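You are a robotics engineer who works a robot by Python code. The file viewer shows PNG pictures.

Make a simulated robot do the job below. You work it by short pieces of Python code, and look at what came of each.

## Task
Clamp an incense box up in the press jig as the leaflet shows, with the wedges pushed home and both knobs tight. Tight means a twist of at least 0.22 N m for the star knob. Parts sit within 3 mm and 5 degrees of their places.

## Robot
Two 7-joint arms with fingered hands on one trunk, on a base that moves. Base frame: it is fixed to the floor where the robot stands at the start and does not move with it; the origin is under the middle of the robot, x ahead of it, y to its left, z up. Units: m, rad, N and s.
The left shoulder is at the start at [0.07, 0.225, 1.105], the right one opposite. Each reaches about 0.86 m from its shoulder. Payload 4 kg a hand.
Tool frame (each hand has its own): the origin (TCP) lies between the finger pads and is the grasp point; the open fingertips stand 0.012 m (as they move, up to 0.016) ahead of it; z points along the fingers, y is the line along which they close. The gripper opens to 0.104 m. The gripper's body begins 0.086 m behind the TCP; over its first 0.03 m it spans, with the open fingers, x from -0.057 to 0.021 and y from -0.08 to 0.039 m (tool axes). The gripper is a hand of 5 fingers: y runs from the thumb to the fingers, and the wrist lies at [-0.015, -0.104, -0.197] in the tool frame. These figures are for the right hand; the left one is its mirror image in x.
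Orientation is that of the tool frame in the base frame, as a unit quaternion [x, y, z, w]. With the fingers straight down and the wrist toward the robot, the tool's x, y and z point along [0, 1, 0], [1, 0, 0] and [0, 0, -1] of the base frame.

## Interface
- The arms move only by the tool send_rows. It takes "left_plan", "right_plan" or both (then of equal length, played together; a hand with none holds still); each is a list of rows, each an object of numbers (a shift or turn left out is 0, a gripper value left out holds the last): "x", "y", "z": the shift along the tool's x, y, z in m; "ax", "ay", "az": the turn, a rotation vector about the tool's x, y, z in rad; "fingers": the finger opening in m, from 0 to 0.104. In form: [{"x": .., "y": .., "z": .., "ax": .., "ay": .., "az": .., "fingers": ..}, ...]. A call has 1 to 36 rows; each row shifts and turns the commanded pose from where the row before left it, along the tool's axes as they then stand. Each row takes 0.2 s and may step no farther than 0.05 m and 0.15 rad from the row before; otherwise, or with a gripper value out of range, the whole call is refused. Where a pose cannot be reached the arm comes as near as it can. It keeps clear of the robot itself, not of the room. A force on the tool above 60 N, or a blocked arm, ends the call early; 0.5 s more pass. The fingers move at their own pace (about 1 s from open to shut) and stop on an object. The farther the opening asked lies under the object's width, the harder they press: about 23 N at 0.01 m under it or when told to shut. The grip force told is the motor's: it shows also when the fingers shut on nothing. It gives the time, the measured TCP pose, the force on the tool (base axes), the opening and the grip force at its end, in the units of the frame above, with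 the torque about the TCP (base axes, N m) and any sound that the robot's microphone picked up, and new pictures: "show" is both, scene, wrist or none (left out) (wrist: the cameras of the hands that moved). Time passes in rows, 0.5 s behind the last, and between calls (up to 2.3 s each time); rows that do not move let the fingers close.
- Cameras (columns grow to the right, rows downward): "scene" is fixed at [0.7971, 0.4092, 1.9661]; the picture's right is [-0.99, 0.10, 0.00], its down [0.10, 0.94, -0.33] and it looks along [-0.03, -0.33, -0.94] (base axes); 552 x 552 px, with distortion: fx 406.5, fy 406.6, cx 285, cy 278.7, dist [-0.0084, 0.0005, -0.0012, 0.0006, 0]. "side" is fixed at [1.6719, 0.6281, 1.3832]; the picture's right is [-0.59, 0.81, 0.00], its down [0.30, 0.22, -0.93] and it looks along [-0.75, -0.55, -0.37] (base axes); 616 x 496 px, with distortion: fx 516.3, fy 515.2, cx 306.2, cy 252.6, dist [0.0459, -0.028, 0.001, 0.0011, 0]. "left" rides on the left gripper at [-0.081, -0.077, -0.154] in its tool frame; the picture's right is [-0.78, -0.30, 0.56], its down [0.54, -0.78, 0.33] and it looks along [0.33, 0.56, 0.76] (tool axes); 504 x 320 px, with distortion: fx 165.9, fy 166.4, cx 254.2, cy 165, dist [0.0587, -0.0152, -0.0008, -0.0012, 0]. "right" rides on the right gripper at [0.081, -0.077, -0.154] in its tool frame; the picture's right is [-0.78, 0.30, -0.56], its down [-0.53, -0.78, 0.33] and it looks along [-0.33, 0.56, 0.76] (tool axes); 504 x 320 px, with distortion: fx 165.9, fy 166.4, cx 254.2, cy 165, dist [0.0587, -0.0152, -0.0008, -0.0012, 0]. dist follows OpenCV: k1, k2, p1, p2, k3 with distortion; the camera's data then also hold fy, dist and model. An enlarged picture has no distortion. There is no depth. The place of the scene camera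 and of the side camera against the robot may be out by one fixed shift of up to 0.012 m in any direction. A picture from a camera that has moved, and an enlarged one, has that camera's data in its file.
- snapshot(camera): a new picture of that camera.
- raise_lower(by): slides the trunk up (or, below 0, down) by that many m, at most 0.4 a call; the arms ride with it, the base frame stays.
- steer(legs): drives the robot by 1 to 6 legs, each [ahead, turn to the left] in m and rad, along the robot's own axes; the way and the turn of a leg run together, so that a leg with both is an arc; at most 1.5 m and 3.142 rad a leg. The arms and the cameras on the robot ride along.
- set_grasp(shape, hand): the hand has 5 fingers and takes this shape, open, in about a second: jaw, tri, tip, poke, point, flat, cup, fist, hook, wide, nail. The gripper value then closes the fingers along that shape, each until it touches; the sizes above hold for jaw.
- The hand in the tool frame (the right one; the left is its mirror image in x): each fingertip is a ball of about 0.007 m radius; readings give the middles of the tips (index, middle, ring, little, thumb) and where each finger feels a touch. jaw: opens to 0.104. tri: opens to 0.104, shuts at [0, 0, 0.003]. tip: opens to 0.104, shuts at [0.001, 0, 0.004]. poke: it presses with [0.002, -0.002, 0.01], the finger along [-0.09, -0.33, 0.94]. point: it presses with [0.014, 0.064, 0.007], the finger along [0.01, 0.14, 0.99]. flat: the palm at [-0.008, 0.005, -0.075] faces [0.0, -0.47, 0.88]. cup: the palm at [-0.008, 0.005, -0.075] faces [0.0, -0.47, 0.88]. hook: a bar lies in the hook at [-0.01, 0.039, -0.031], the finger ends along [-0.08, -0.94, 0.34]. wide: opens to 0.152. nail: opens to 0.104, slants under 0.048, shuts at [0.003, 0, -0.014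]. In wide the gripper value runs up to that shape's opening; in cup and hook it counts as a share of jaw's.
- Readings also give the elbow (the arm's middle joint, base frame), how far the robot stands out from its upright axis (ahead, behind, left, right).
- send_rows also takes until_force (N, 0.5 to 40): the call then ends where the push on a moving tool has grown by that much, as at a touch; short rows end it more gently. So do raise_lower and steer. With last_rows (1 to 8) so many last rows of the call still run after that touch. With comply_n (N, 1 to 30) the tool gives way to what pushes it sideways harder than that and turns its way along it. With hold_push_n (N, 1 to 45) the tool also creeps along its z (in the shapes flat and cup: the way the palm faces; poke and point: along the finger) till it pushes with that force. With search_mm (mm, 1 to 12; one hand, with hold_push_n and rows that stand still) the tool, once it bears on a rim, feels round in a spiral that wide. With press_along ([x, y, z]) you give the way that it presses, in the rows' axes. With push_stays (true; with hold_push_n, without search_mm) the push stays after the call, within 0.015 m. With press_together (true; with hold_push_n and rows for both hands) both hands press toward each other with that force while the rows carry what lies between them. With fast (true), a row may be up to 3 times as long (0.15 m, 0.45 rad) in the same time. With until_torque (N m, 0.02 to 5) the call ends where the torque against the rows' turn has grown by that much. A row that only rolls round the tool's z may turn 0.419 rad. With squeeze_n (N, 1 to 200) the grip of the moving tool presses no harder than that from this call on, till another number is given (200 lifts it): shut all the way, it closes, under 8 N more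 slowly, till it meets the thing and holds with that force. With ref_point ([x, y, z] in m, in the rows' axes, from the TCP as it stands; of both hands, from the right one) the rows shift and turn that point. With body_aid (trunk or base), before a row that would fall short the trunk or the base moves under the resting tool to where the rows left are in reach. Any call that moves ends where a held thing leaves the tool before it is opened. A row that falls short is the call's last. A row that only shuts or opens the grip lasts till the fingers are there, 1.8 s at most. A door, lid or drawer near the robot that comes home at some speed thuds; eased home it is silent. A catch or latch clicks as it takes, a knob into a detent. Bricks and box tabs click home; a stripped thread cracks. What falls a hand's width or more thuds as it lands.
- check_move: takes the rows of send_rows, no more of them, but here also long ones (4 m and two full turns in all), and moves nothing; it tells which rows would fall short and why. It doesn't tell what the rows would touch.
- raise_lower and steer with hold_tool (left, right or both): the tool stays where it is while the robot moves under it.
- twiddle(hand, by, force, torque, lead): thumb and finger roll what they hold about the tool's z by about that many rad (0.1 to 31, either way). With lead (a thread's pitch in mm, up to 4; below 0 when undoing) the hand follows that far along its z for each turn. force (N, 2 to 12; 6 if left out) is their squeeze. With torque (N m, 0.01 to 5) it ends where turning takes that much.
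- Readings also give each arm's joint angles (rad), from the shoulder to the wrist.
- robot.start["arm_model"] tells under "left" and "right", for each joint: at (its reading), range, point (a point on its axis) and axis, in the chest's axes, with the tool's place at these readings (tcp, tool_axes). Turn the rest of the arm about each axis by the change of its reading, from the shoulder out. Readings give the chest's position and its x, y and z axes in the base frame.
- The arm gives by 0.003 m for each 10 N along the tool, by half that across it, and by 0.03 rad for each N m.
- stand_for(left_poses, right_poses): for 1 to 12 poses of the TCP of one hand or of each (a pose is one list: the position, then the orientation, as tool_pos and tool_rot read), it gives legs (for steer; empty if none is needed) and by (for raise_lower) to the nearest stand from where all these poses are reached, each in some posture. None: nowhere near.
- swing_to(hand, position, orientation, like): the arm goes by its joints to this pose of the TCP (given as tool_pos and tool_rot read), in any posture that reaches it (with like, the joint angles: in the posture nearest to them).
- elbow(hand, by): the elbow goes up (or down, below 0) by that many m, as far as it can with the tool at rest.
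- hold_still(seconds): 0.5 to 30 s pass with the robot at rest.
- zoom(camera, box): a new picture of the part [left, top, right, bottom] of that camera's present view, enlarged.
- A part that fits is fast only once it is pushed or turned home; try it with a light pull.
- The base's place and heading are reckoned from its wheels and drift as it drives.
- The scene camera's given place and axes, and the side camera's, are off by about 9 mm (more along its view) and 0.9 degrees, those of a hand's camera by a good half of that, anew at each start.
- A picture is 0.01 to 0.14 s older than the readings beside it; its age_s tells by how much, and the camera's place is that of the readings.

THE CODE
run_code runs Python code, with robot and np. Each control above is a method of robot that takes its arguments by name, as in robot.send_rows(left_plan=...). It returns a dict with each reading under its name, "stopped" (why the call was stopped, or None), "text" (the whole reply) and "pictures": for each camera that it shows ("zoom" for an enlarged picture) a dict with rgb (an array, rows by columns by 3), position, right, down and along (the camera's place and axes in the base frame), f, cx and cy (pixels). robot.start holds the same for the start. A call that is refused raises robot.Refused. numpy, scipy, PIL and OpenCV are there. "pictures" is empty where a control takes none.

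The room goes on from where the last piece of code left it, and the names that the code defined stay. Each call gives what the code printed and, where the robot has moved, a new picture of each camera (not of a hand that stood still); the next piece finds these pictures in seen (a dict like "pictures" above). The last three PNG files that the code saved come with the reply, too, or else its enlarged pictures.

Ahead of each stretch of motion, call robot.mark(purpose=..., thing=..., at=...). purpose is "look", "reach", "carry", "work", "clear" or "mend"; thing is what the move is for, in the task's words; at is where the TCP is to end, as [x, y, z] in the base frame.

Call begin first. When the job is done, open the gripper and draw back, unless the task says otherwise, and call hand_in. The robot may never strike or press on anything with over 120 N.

Request:
begin()

```text
The code runs in /workdir/runs/start0.
time: 0.0
left_tool_pos: [0.4943, 0.1368, 1.1073]
left_tool_rot: [0.706, 0.708, 0.0, 0.0]
left_contact_force: [0.0, -0.2, 0.5]
left_wrist_torque: [0.01, 0.0, 0.01]
left_opening: 0.1035
left_gripper_force: 0.0
left_shape: jaw
left_fingertips: [[-0.0066, 0.0585, 0.0034], [0.0105, 0.0585, 0.0036], [0.0278, 0.0595, -0.0002], [0.0425, 0.057, -0.0194], [-0.0001, -0.0592, 0.0022]]
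left_joint angles: [1.578, 0.599, -0.885, 1.983, 1.171, -2.011, 1.114]
left_elbow: [0.3505, 0.4003, 1.1206]
right_tool_pos: [0.4723, -0.2955, 1.1428]
right_tool_rot: [0.707, 0.707, 0.0, 0.0]
right_contact_force: [0.6, -0.2, -0.1]
right_wrist_torque: [0.01, 0.0, 0.06]
right_opening: 0.1036
right_gripper_force: 0.0
right_shape: jaw
right_fingertips: [[0.006, 0.0584, 0.003], [-0.0115, 0.059, 0.0042], [-0.0284, 0.0591, -0.0003], [-0.0431, 0.0568, -0.0193], [0.0003, -0.0586, 0.002]]
right_joint angles: [1.511, 0.979, -0.637, 1.965, -1.815, 1.993, -2.388]
right_elbow: [0.264, -0.4926, 1.1077]
trunk travel left (down, up): [-0.6, 0.34]
robot x, y, heading: [0.0006, 0.0002, -0.002]
stands out: [0.571, 0.27, 0.475, 0.573]
chest position: [0.0, -0.0009, 1.1055]
chest axes: [[1.0, 0.0, -0.0002], [0.0, 1.0, 0.0001], [0.0002, -0.0001, 1.0]]
at 0 s; pictures: scene, right, left, side
```

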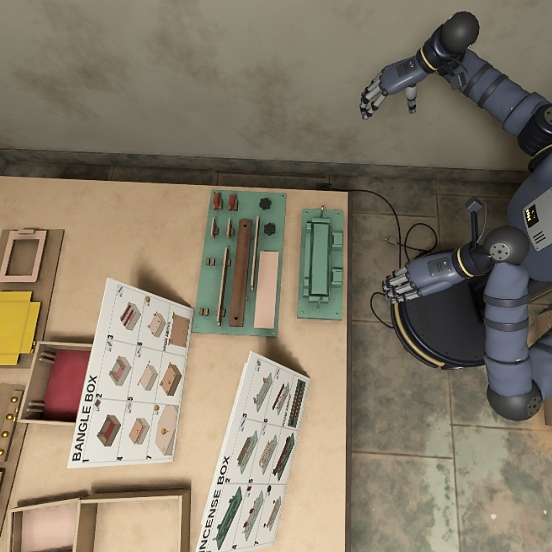

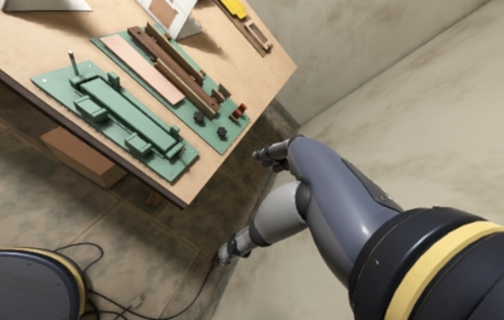

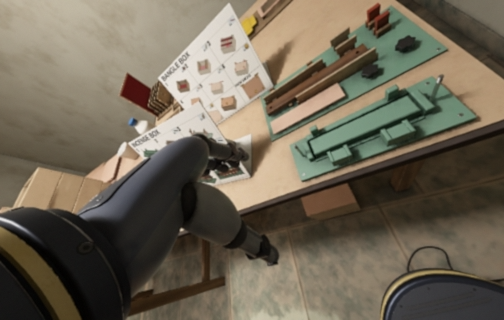

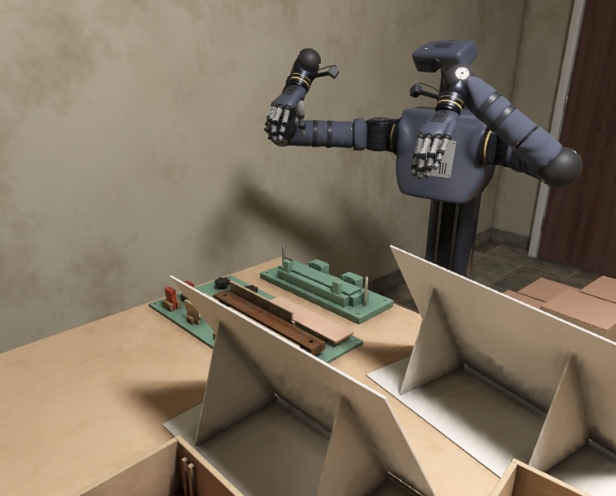

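```python
from PIL import Image
import cv2
def sv(p,name):
    Image.fromarray(p['rgb'] if isinstance(p,dict) else p).save(name)
r=robot.zoom(camera='scene',box=[180,340,330,552])
p=r['pictures']['zoom'];print(p['rgb'].shape,{k:v for k,v in p.items() if k!='rgb'})
Image.fromarray(p['rgb']).rotate(-90,expand=True).save('a.png')
r=robot.zoom(camera='scene',box=[185,180,355,350])
sv(r['pictures']['zoom'],'b.png')
print(robot.start.keys())
print(robot.start['arm_model'])
print(r['text'])
```

```text
(552, 552, 3) {'position': array([0.7971, 0.4092, 1.9661]), 'right': array([-0.9949,  0.1008,  0.    ]), 'down': array([ 0.0952,  0.9397, -0.3285]), 'along': array([-0.0331, -0.3269, -0.9445]), 'f': 1049.4, 'cx': 354.3, 'cy': -158.4, 'age_s': 0.114}
dict_keys(['stopped', 'text', 'time', 'left_tool_pos', 'left_tool_rot', 'left_contact_force', 'left_wrist_torque', 'left_opening', 'left_gripper_force', 'left_shape', 'left_fingertips', 'left_joint angles', 'left_elbow', 'right_tool_pos', 'right_tool_rot', 'right_contact_force', 'right_wrist_torque', 'right_opening', 'right_gripper_force', 'right_shape', 'right_fingertips', 'right_joint angles', 'right_elbow', 'trunk travel left (down, up)', 'robot x, y, heading', 'stands out', 'chest position', 'chest axes', 'pictures', 'arm_model'])
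{'left': {'at': [1.5776, 0.59795, -0.88541, 1.98234, 1.17112, -2.0101, 1.11282], 'range': [[-1.15192, 2.96706], [-0.40143, 2.56563], [-2.56563, 2.56563], [0.03491, 2.51327], [-2.86234, 2.86234], [-2.00713, 2.00713], [-3.00197, 3.00197]], 'point': [[0.0698, 0.1551, 0.0001], [0.0698, 0.2251, 0.0001], [0.1516, 0.2808, 0.0006], [0.3512, 0.3981, 0.0147], [0.3762, 0.3228, 0.0775], [0.3899, 0.1517, 0.1999], [0.4229, 0.1517, 0.1559]], 'axis': [[0.0, -1.0, 0.0001], [-0.007, 0.0001, 1.0], [-0.8264, -0.563, -0.0057], [0.3618, -0.5232, -0.7716], [-0.0649, 0.8115, -0.5807], [-0.716, -0.4432, -0.5394], [-0.6016, -0.0005, 0.7988]], 'slides': [False, False, False, False, False, False, False], 'tcp': [0.4943, 0.1368, 0.0026], 'tool_axes': [[-0.0013, 1.0, -0.0003], [1.0, 0.0013, -0.0003], [-0.0003, -0.0003, -1.0]]}, 'right': {'at': [1.51128, 0.9793, -0.63635, 1.96559, -1.81549, 1.99229, -2.38691], 'range': [[-1.15192, 2.96706], [-0.40143, 2.56563], [-2.56563, 2.56563], [0.03491, 2.51327], [-2.86234, 2.86234], [-2.00713, 2.00713], [-3.00197, 3.00197]], 'point': [[0.0698, -0.1549, 0.0001], [0.0698, -0.2249, 0.0001], [0.1249, -0.3071, -0.0032], [0.2643, -0.4922, 0.0047], [0.3069, -0.443, 0.0821], [0.3669, -0.3112, 0.2353], [0.4, -0.3112, 0.1914]], 'axis': [[0.0, -1.0, 0.0001], [-0.0592, -0.0001, -0.9982], [0.5566, -0.8301, -0.033], [-0.6313, -0.4484, 0.6327], [0.2844, 0.6252, 0.7268], [-0.5471, 0.7284, -0.4124], [0.602, 0.0, -0.7985]], 'slides': [False, False, False, False, False, False, False], 'tcp': [0.4714, -0.2962, 0.0381], 'tool_axes': [[0.0, 1.0, 0.0], [1.0, 0.0, 0.0002], [0.0002, 0.0, -1.0]]}}
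3.24 times; it has an f, cx and cy of its own
at 0 s; pictures: a.png, b.png
```

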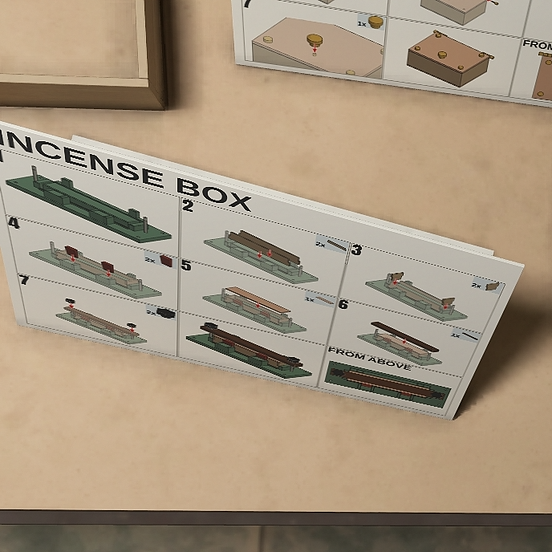

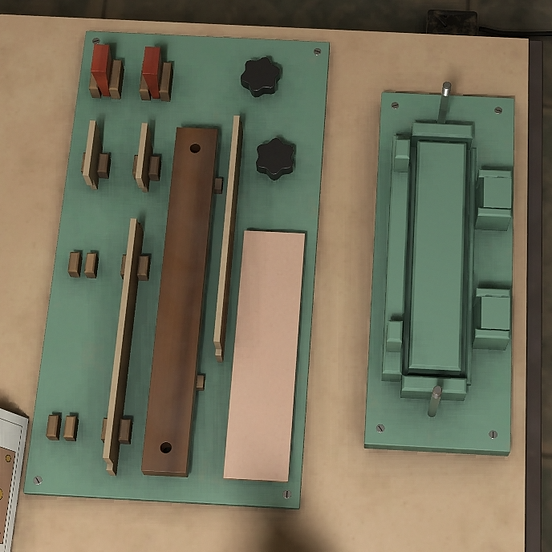

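```python
def zoom(cam,box):
    return robot.zoom(camera=cam,box=list(box))['pictures']['zoom']
def proj(p,X):
    X=np.atleast_2d(X)-p['position']
    z=X@p['along']
    f=p['f']
    return np.stack([p['cx']+f*(X@p['right'])/z, p['cy']+f*(X@p['down'])/z],1)
def ray(p,u,v):
    d=p['along']+p['right']*(u-p['cx'])/p['f']+p['down']*(v-p['cy'])/p['f']
    return d/np.linalg.norm(d)
def onz(p,u,v,z):
    d=ray(p,u,v);return p['position']+d*(z-p['position'][2])/d[2]
ims=[]
for i,box in enumerate([[228,350,318,440],[212,410,302,500],[196,462,286,552]]):
    p=zoom('scene',box)
    im=Image.fromarray(p['rgb']).rotate(-90,expand=True).resize((1104,1104),Image.LANCZOS)
    im.save(f'l{i}.png')
```

```text
at 0 s; pictures: l0.png, l1.png, l2.png
```

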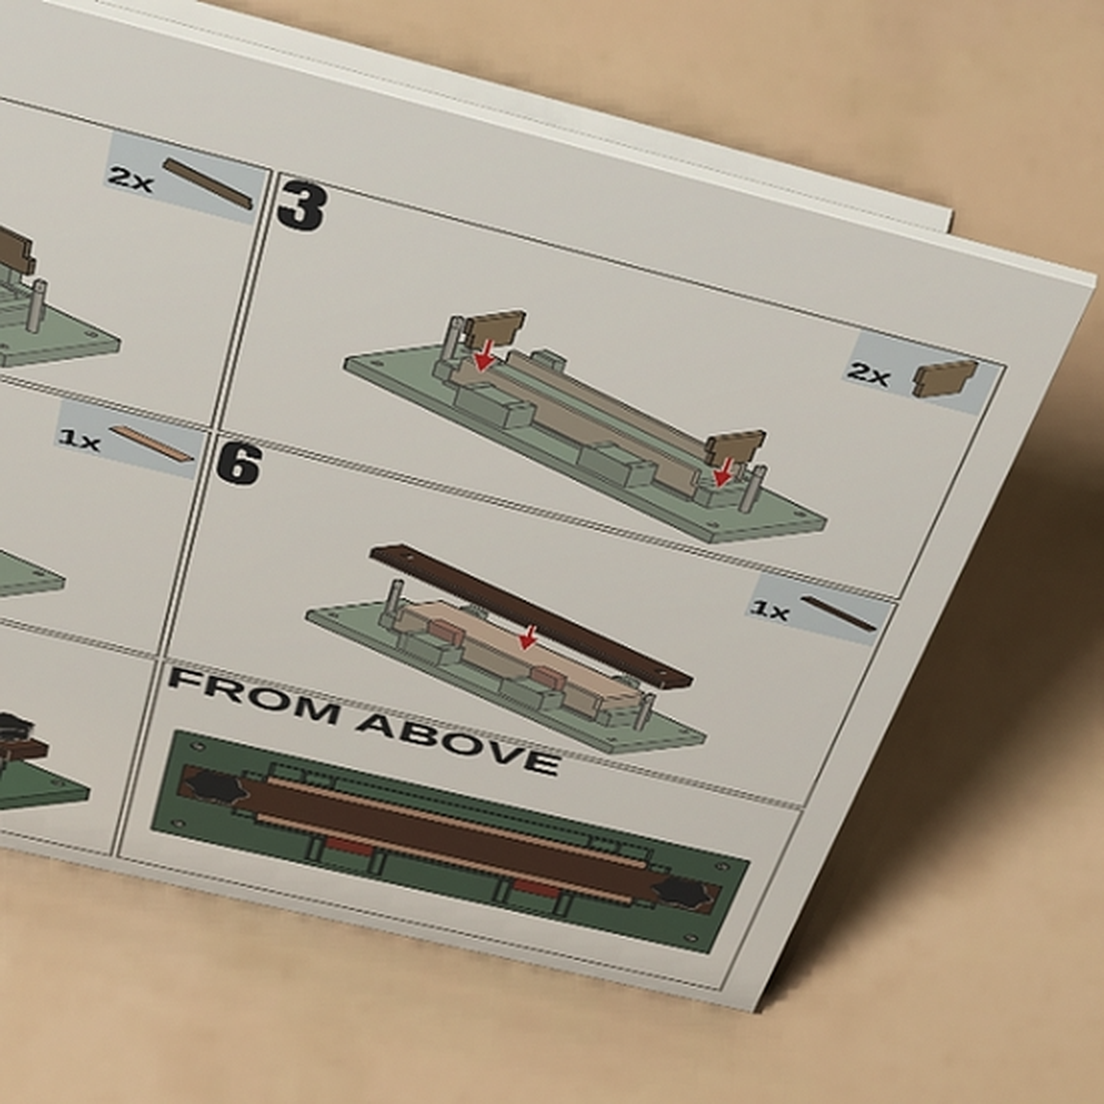

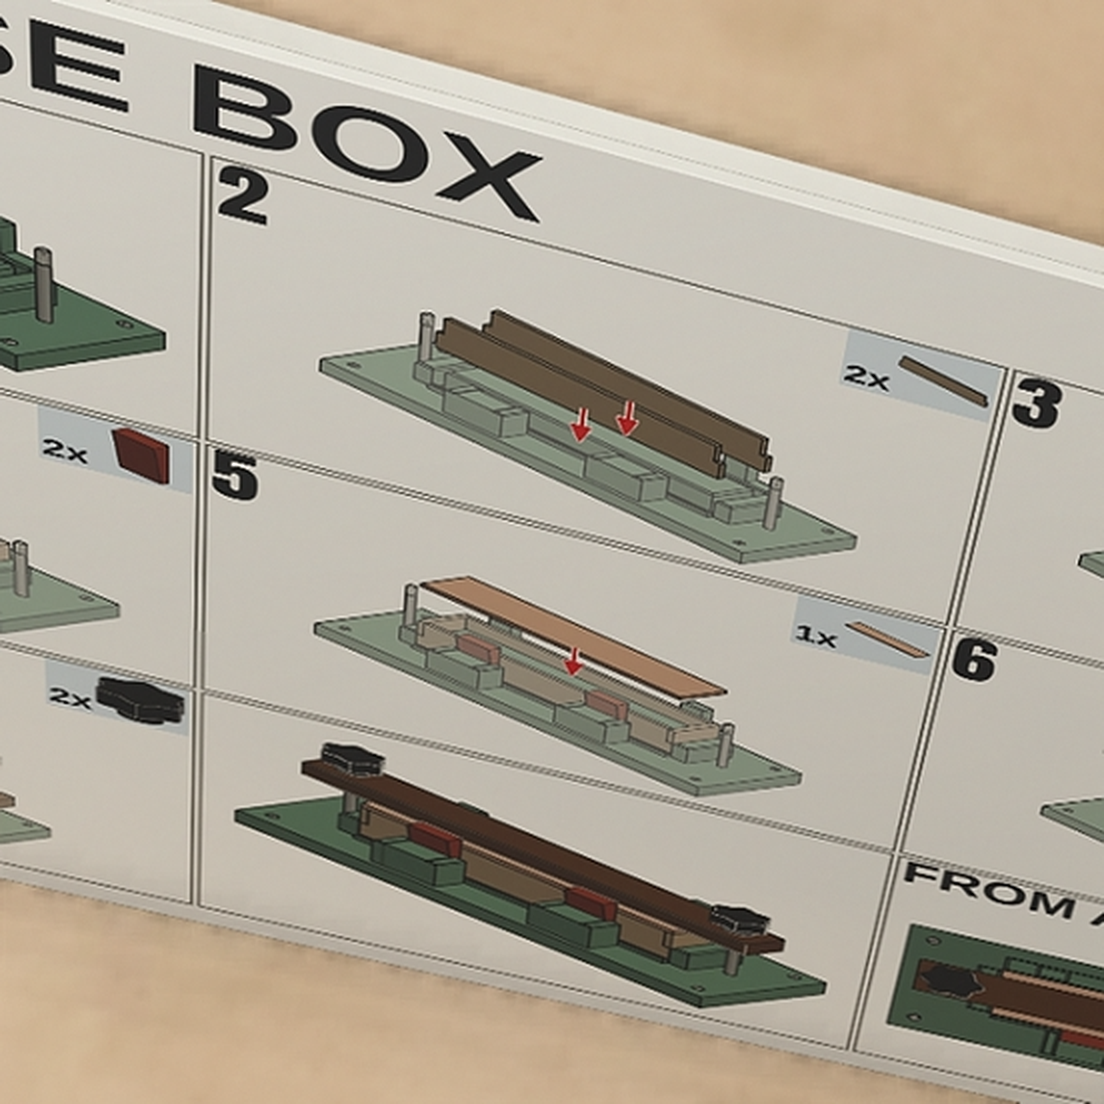

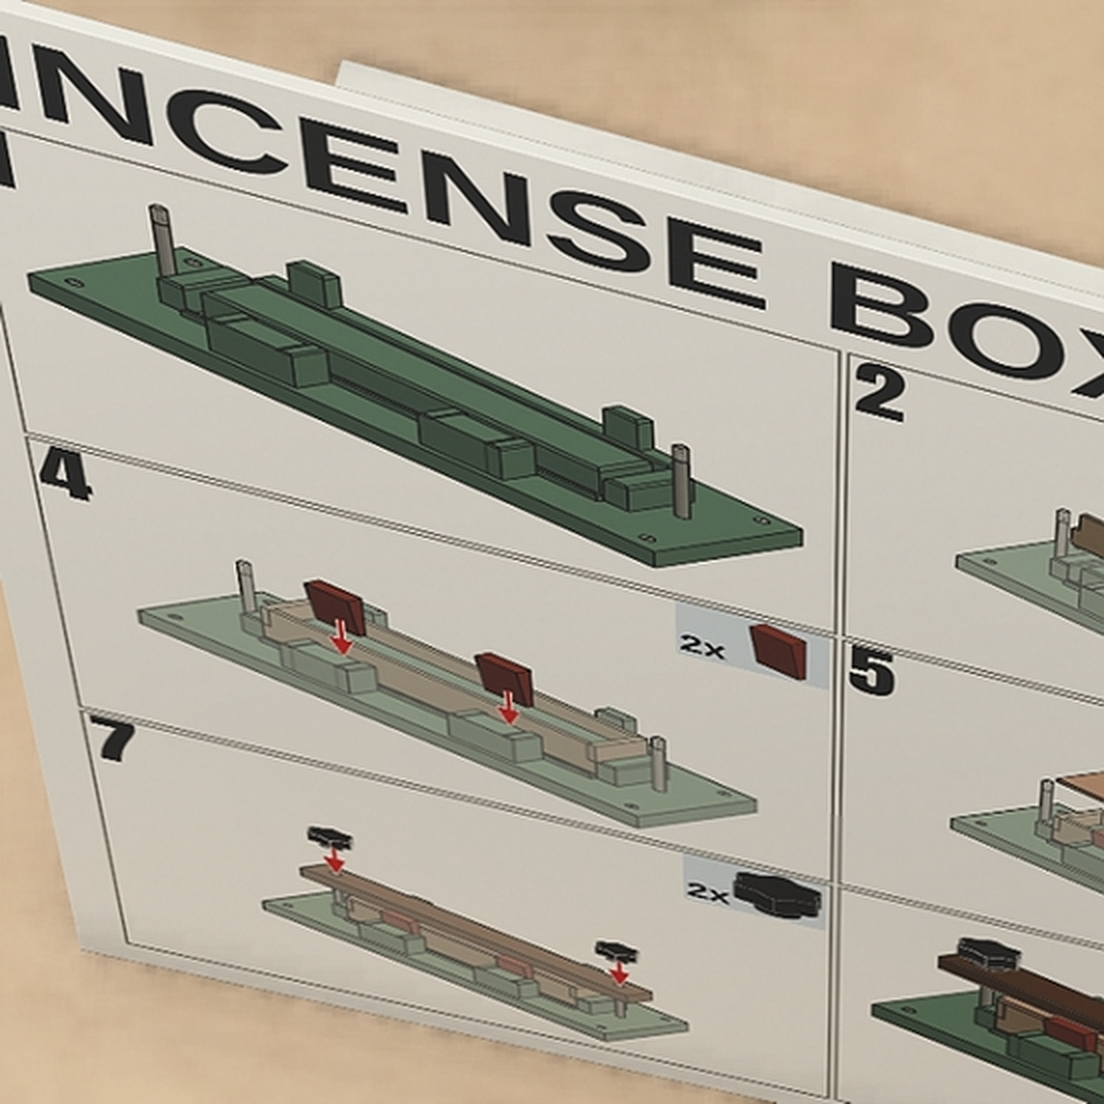

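```python
def big(p,name,s=2):
    im=Image.fromarray(p['rgb']);im.resize((int(im.width*s),int(im.height*s)),Image.LANCZOS).save(name)
Z={}
for n,box in dict(j1=[275,195,365,285],j2=[270,240,360,330],t1=[195,182,285,272]).items():
    Z[n]=zoom('scene',box);big(Z[n],n+'.png')
```

```text
at 0 s; pictures: j1.png, j2.png, t1.png
```

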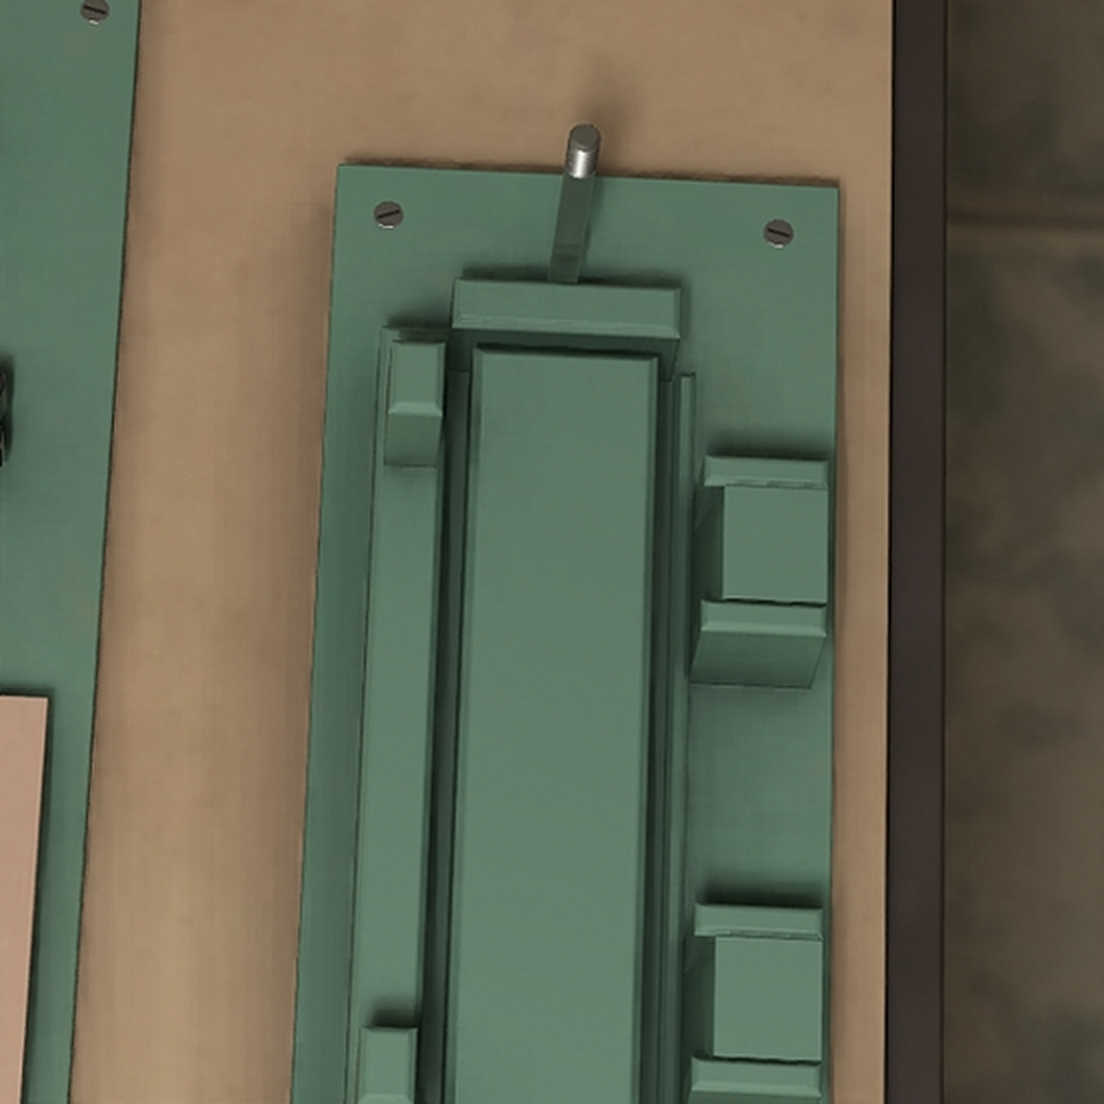

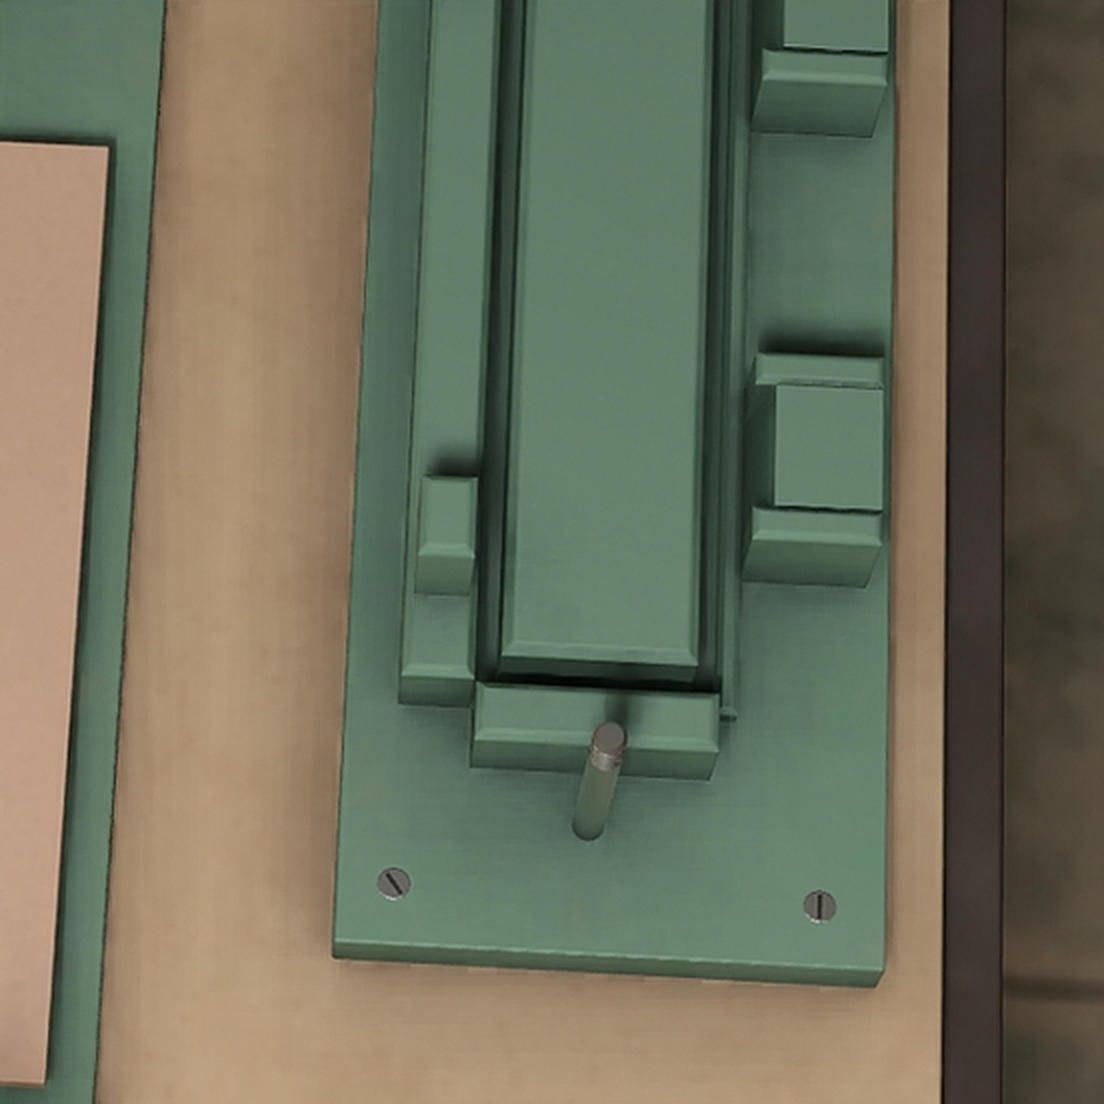

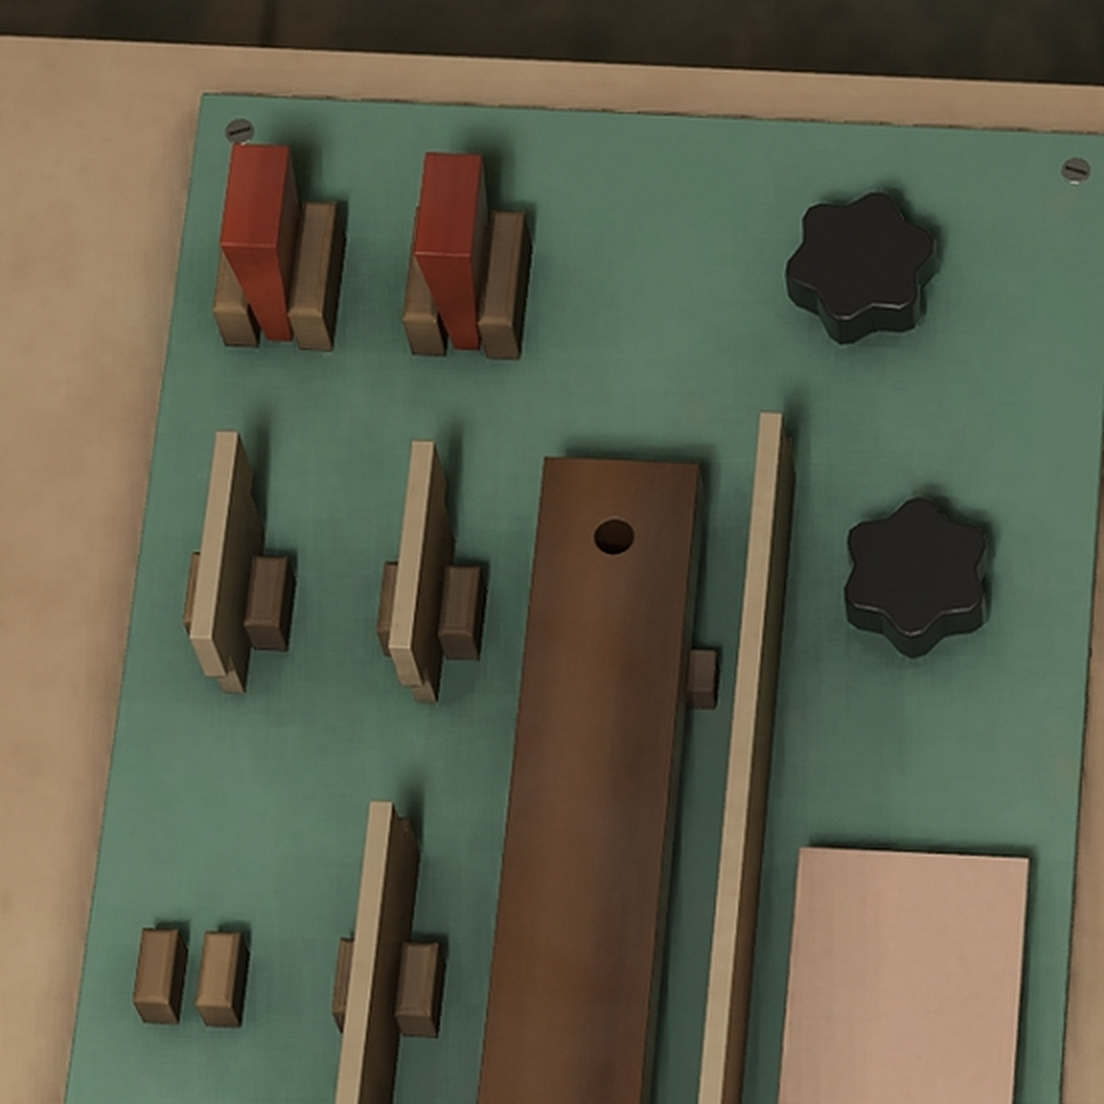

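```python
Z['t2']=zoom('scene',[190,250,280,340]);big(Z['t2'],'t2.png')
Z['sj']=zoom('side',[255,225,400,340]);big(Z['sj'],'sj.png')
Z['st']=zoom('side',[140,255,285,370]);big(Z['st'],'st.png')
print(Z['sj']['rgb'].shape)
```

```text
(500, 616, 3)
at 0 s; pictures: t2.png, sj.png, st.png
```

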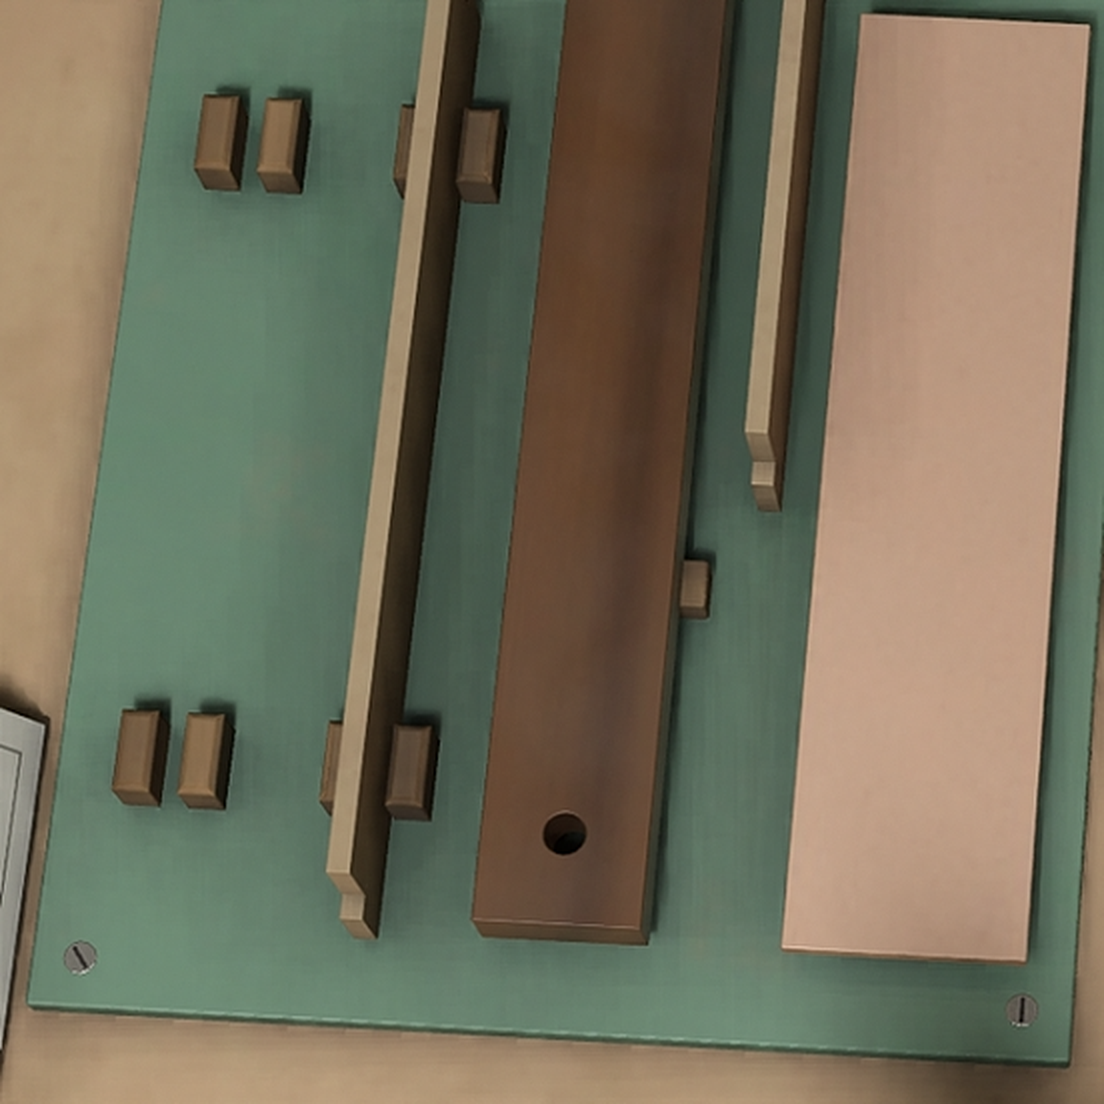

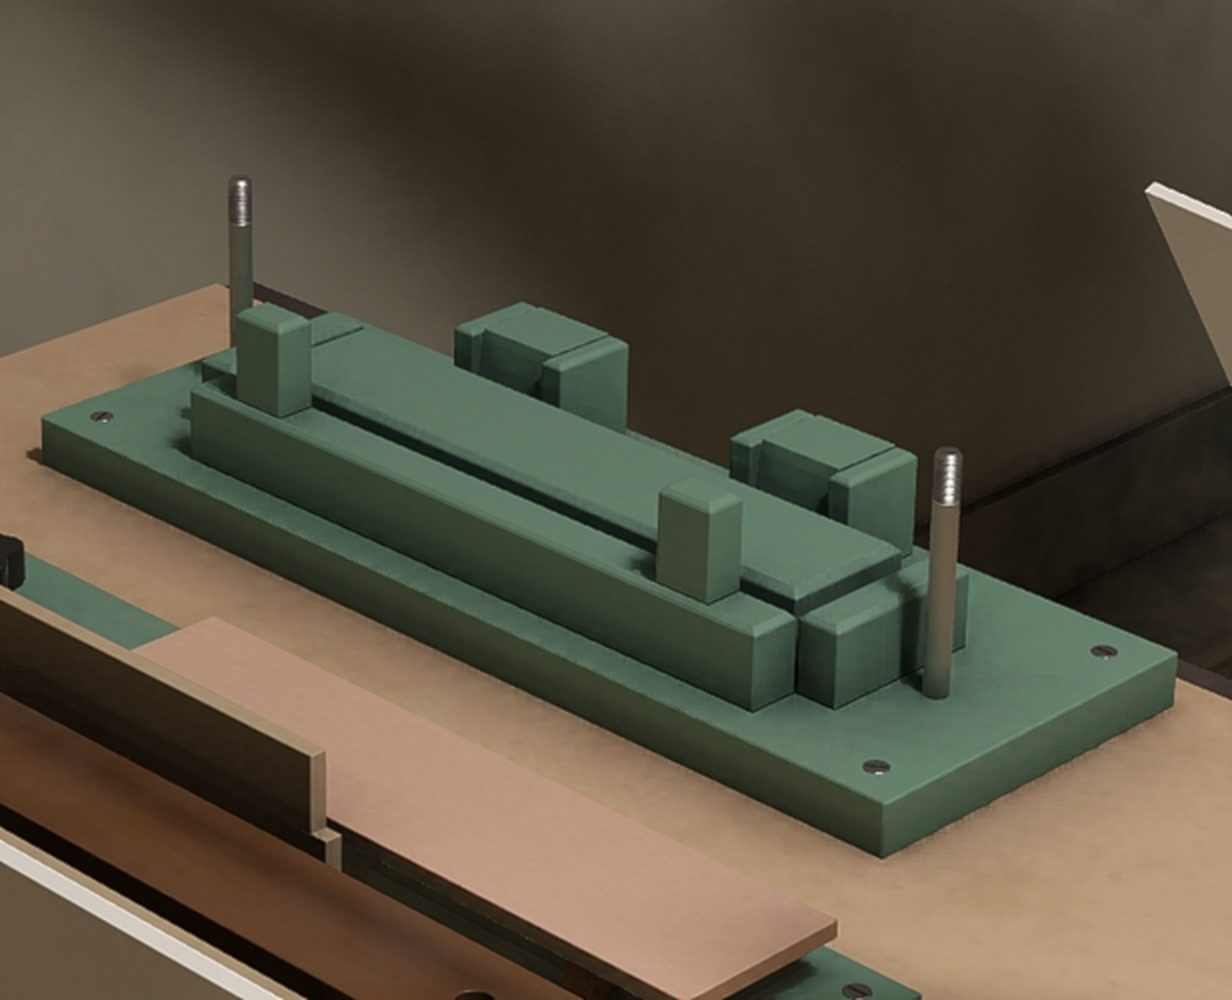

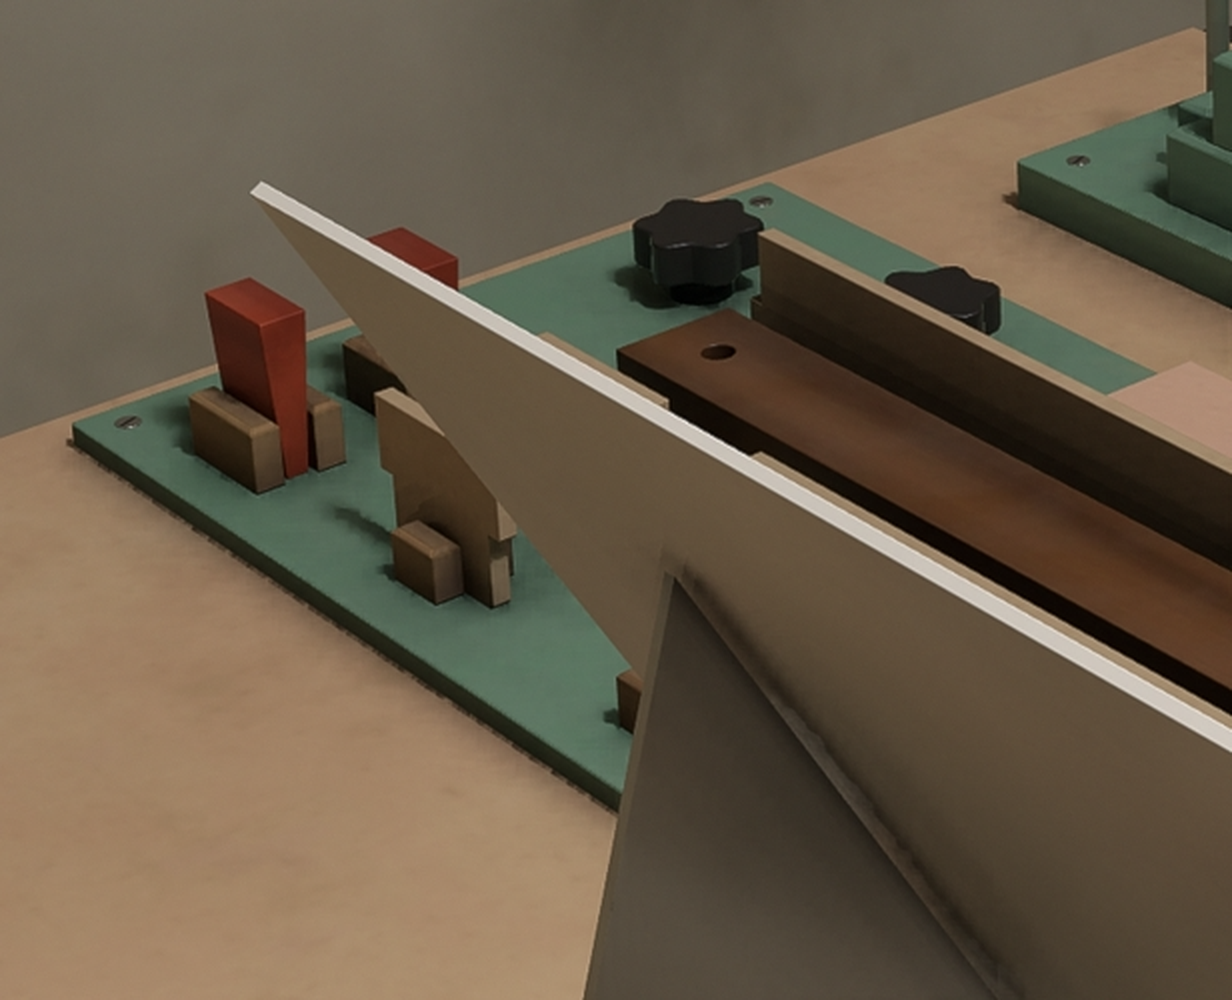

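```python
Z['r1']=zoom('right',[20,40,220,200]);big(Z['r1'],'r1.png',2.4)
Z['r2']=zoom('right',[80,10,270,170]);big(Z['r2'],'r2.png',2.4)
Z['l1']=zoom('left',[255,0,490,190]);big(Z['l1'],'l1.png',2.4)
for k in ['r1','r2','l1']:print(Z[k]['rgb'].shape,{a:b for a,b in Z[k].items() if a!='rgb'})
for c,p in robot.start['pictures'].items():print(c,{a:b for a,b in p.items() if a!='rgb'})
```

```text
(319, 504, 3) {'position': array([ 0.3957, -0.2165,  1.2966]), 'right': array([ 0.2983, -0.7753,  0.5568]), 'down': array([-0.7763, -0.5366, -0.3311]), 'along': array([ 0.5554, -0.3334, -0.7618]), 'f': 339.9, 'cx': 512.0, 'cy': 247.7, 'age_s': 0.084}
(319, 504, 3) {'position': array([ 0.3957, -0.2165,  1.2966]), 'right': array([ 0.2983, -0.7753,  0.5568]), 'down': array([-0.7763, -0.5366, -0.3311]), 'along': array([ 0.5554, -0.3334, -0.7618]), 'f': 344.5, 'cx': 408.2, 'cy': 308.6, 'age_s': 0.084}
(319, 504, 3) {'position': array([0.4173, 0.0561, 1.2616]), 'right': array([-0.2954, -0.7775, -0.5551]), 'down': array([-0.7783,  0.5328, -0.332 ]), 'along': array([ 0.5539,  0.334 , -0.7626]), 'f': 289.6, 'cx': 63.1, 'cy': 275.3, 'age_s': 0.112}
scene {'position': array([0.7971, 0.4092, 1.9661]), 'right': array([-0.9949,  0.1008,  0.    ]), 'down': array([ 0.0952,  0.9397, -0.3285]), 'along': array([-0.0331, -0.3269, -0.9445]), 'f': 406.5, 'cx': 285.0, 'cy': 278.7, 'fy': 406.6, 'dist': array([-0.0084,  0.0005, -0.0012,  0.0006,  0.    ]), 'model': 'radial', 'age_s': 0.114}
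right {'position': array([ 0.3957, -0.2165,  1.2966]), 'right': array([ 0.2983, -0.7753,  0.5568]), 'down': array([-0.7763, -0.5366, -0.3311]), 'along': array([ 0.5554, -0.3334, -0.7618]), 'f': 165.9, 'cx': 254.2, 'cy': 165.0, 'fy': 166.4, 'dist': array([ 0.0587, -0.0152, -0.0008, -0.0012,  0.    ]), 'model': 'radial', 'age_s': 0.084}
left {'position': array([0.4173, 0.0561, 1.2616]), 'right': array([-0.2954, -0.7775, -0.5551]), 'down': array([-0.7783,  0.5328, -0.332 ]), 'along': array([ 0.5539,  0.334 , -0.7626]), 'f': 165.9, 'cx': 254.2, 'cy': 165.0, 'fy': 166.4, 'dist': array([ 0.0587, -0.0152, -0.0008, -0.0012,  0.    ]), 'model': 'radial', 'age_s': 0.112}
side {'position': array([1.6719, 0.6281, 1.3832]), 'right': array([-0.5866,  0.8099,  0.    ]), 'down': array([ 0.2984,  0.2161, -0.9297]), 'along': array([-0.7529, -0.5453, -0.3684]), 'f': 516.3, 'cx': 306.2, 'cy': 252.6, 'fy': 515.2, 'dist': array([ 0.0459, -0.028 ,  0.001 ,  0.0011,  0.    ]), 'model': 'radial', 'age_s': 0.116}
at 0 s; pictures: r1.png, r2.png, l1.png
```

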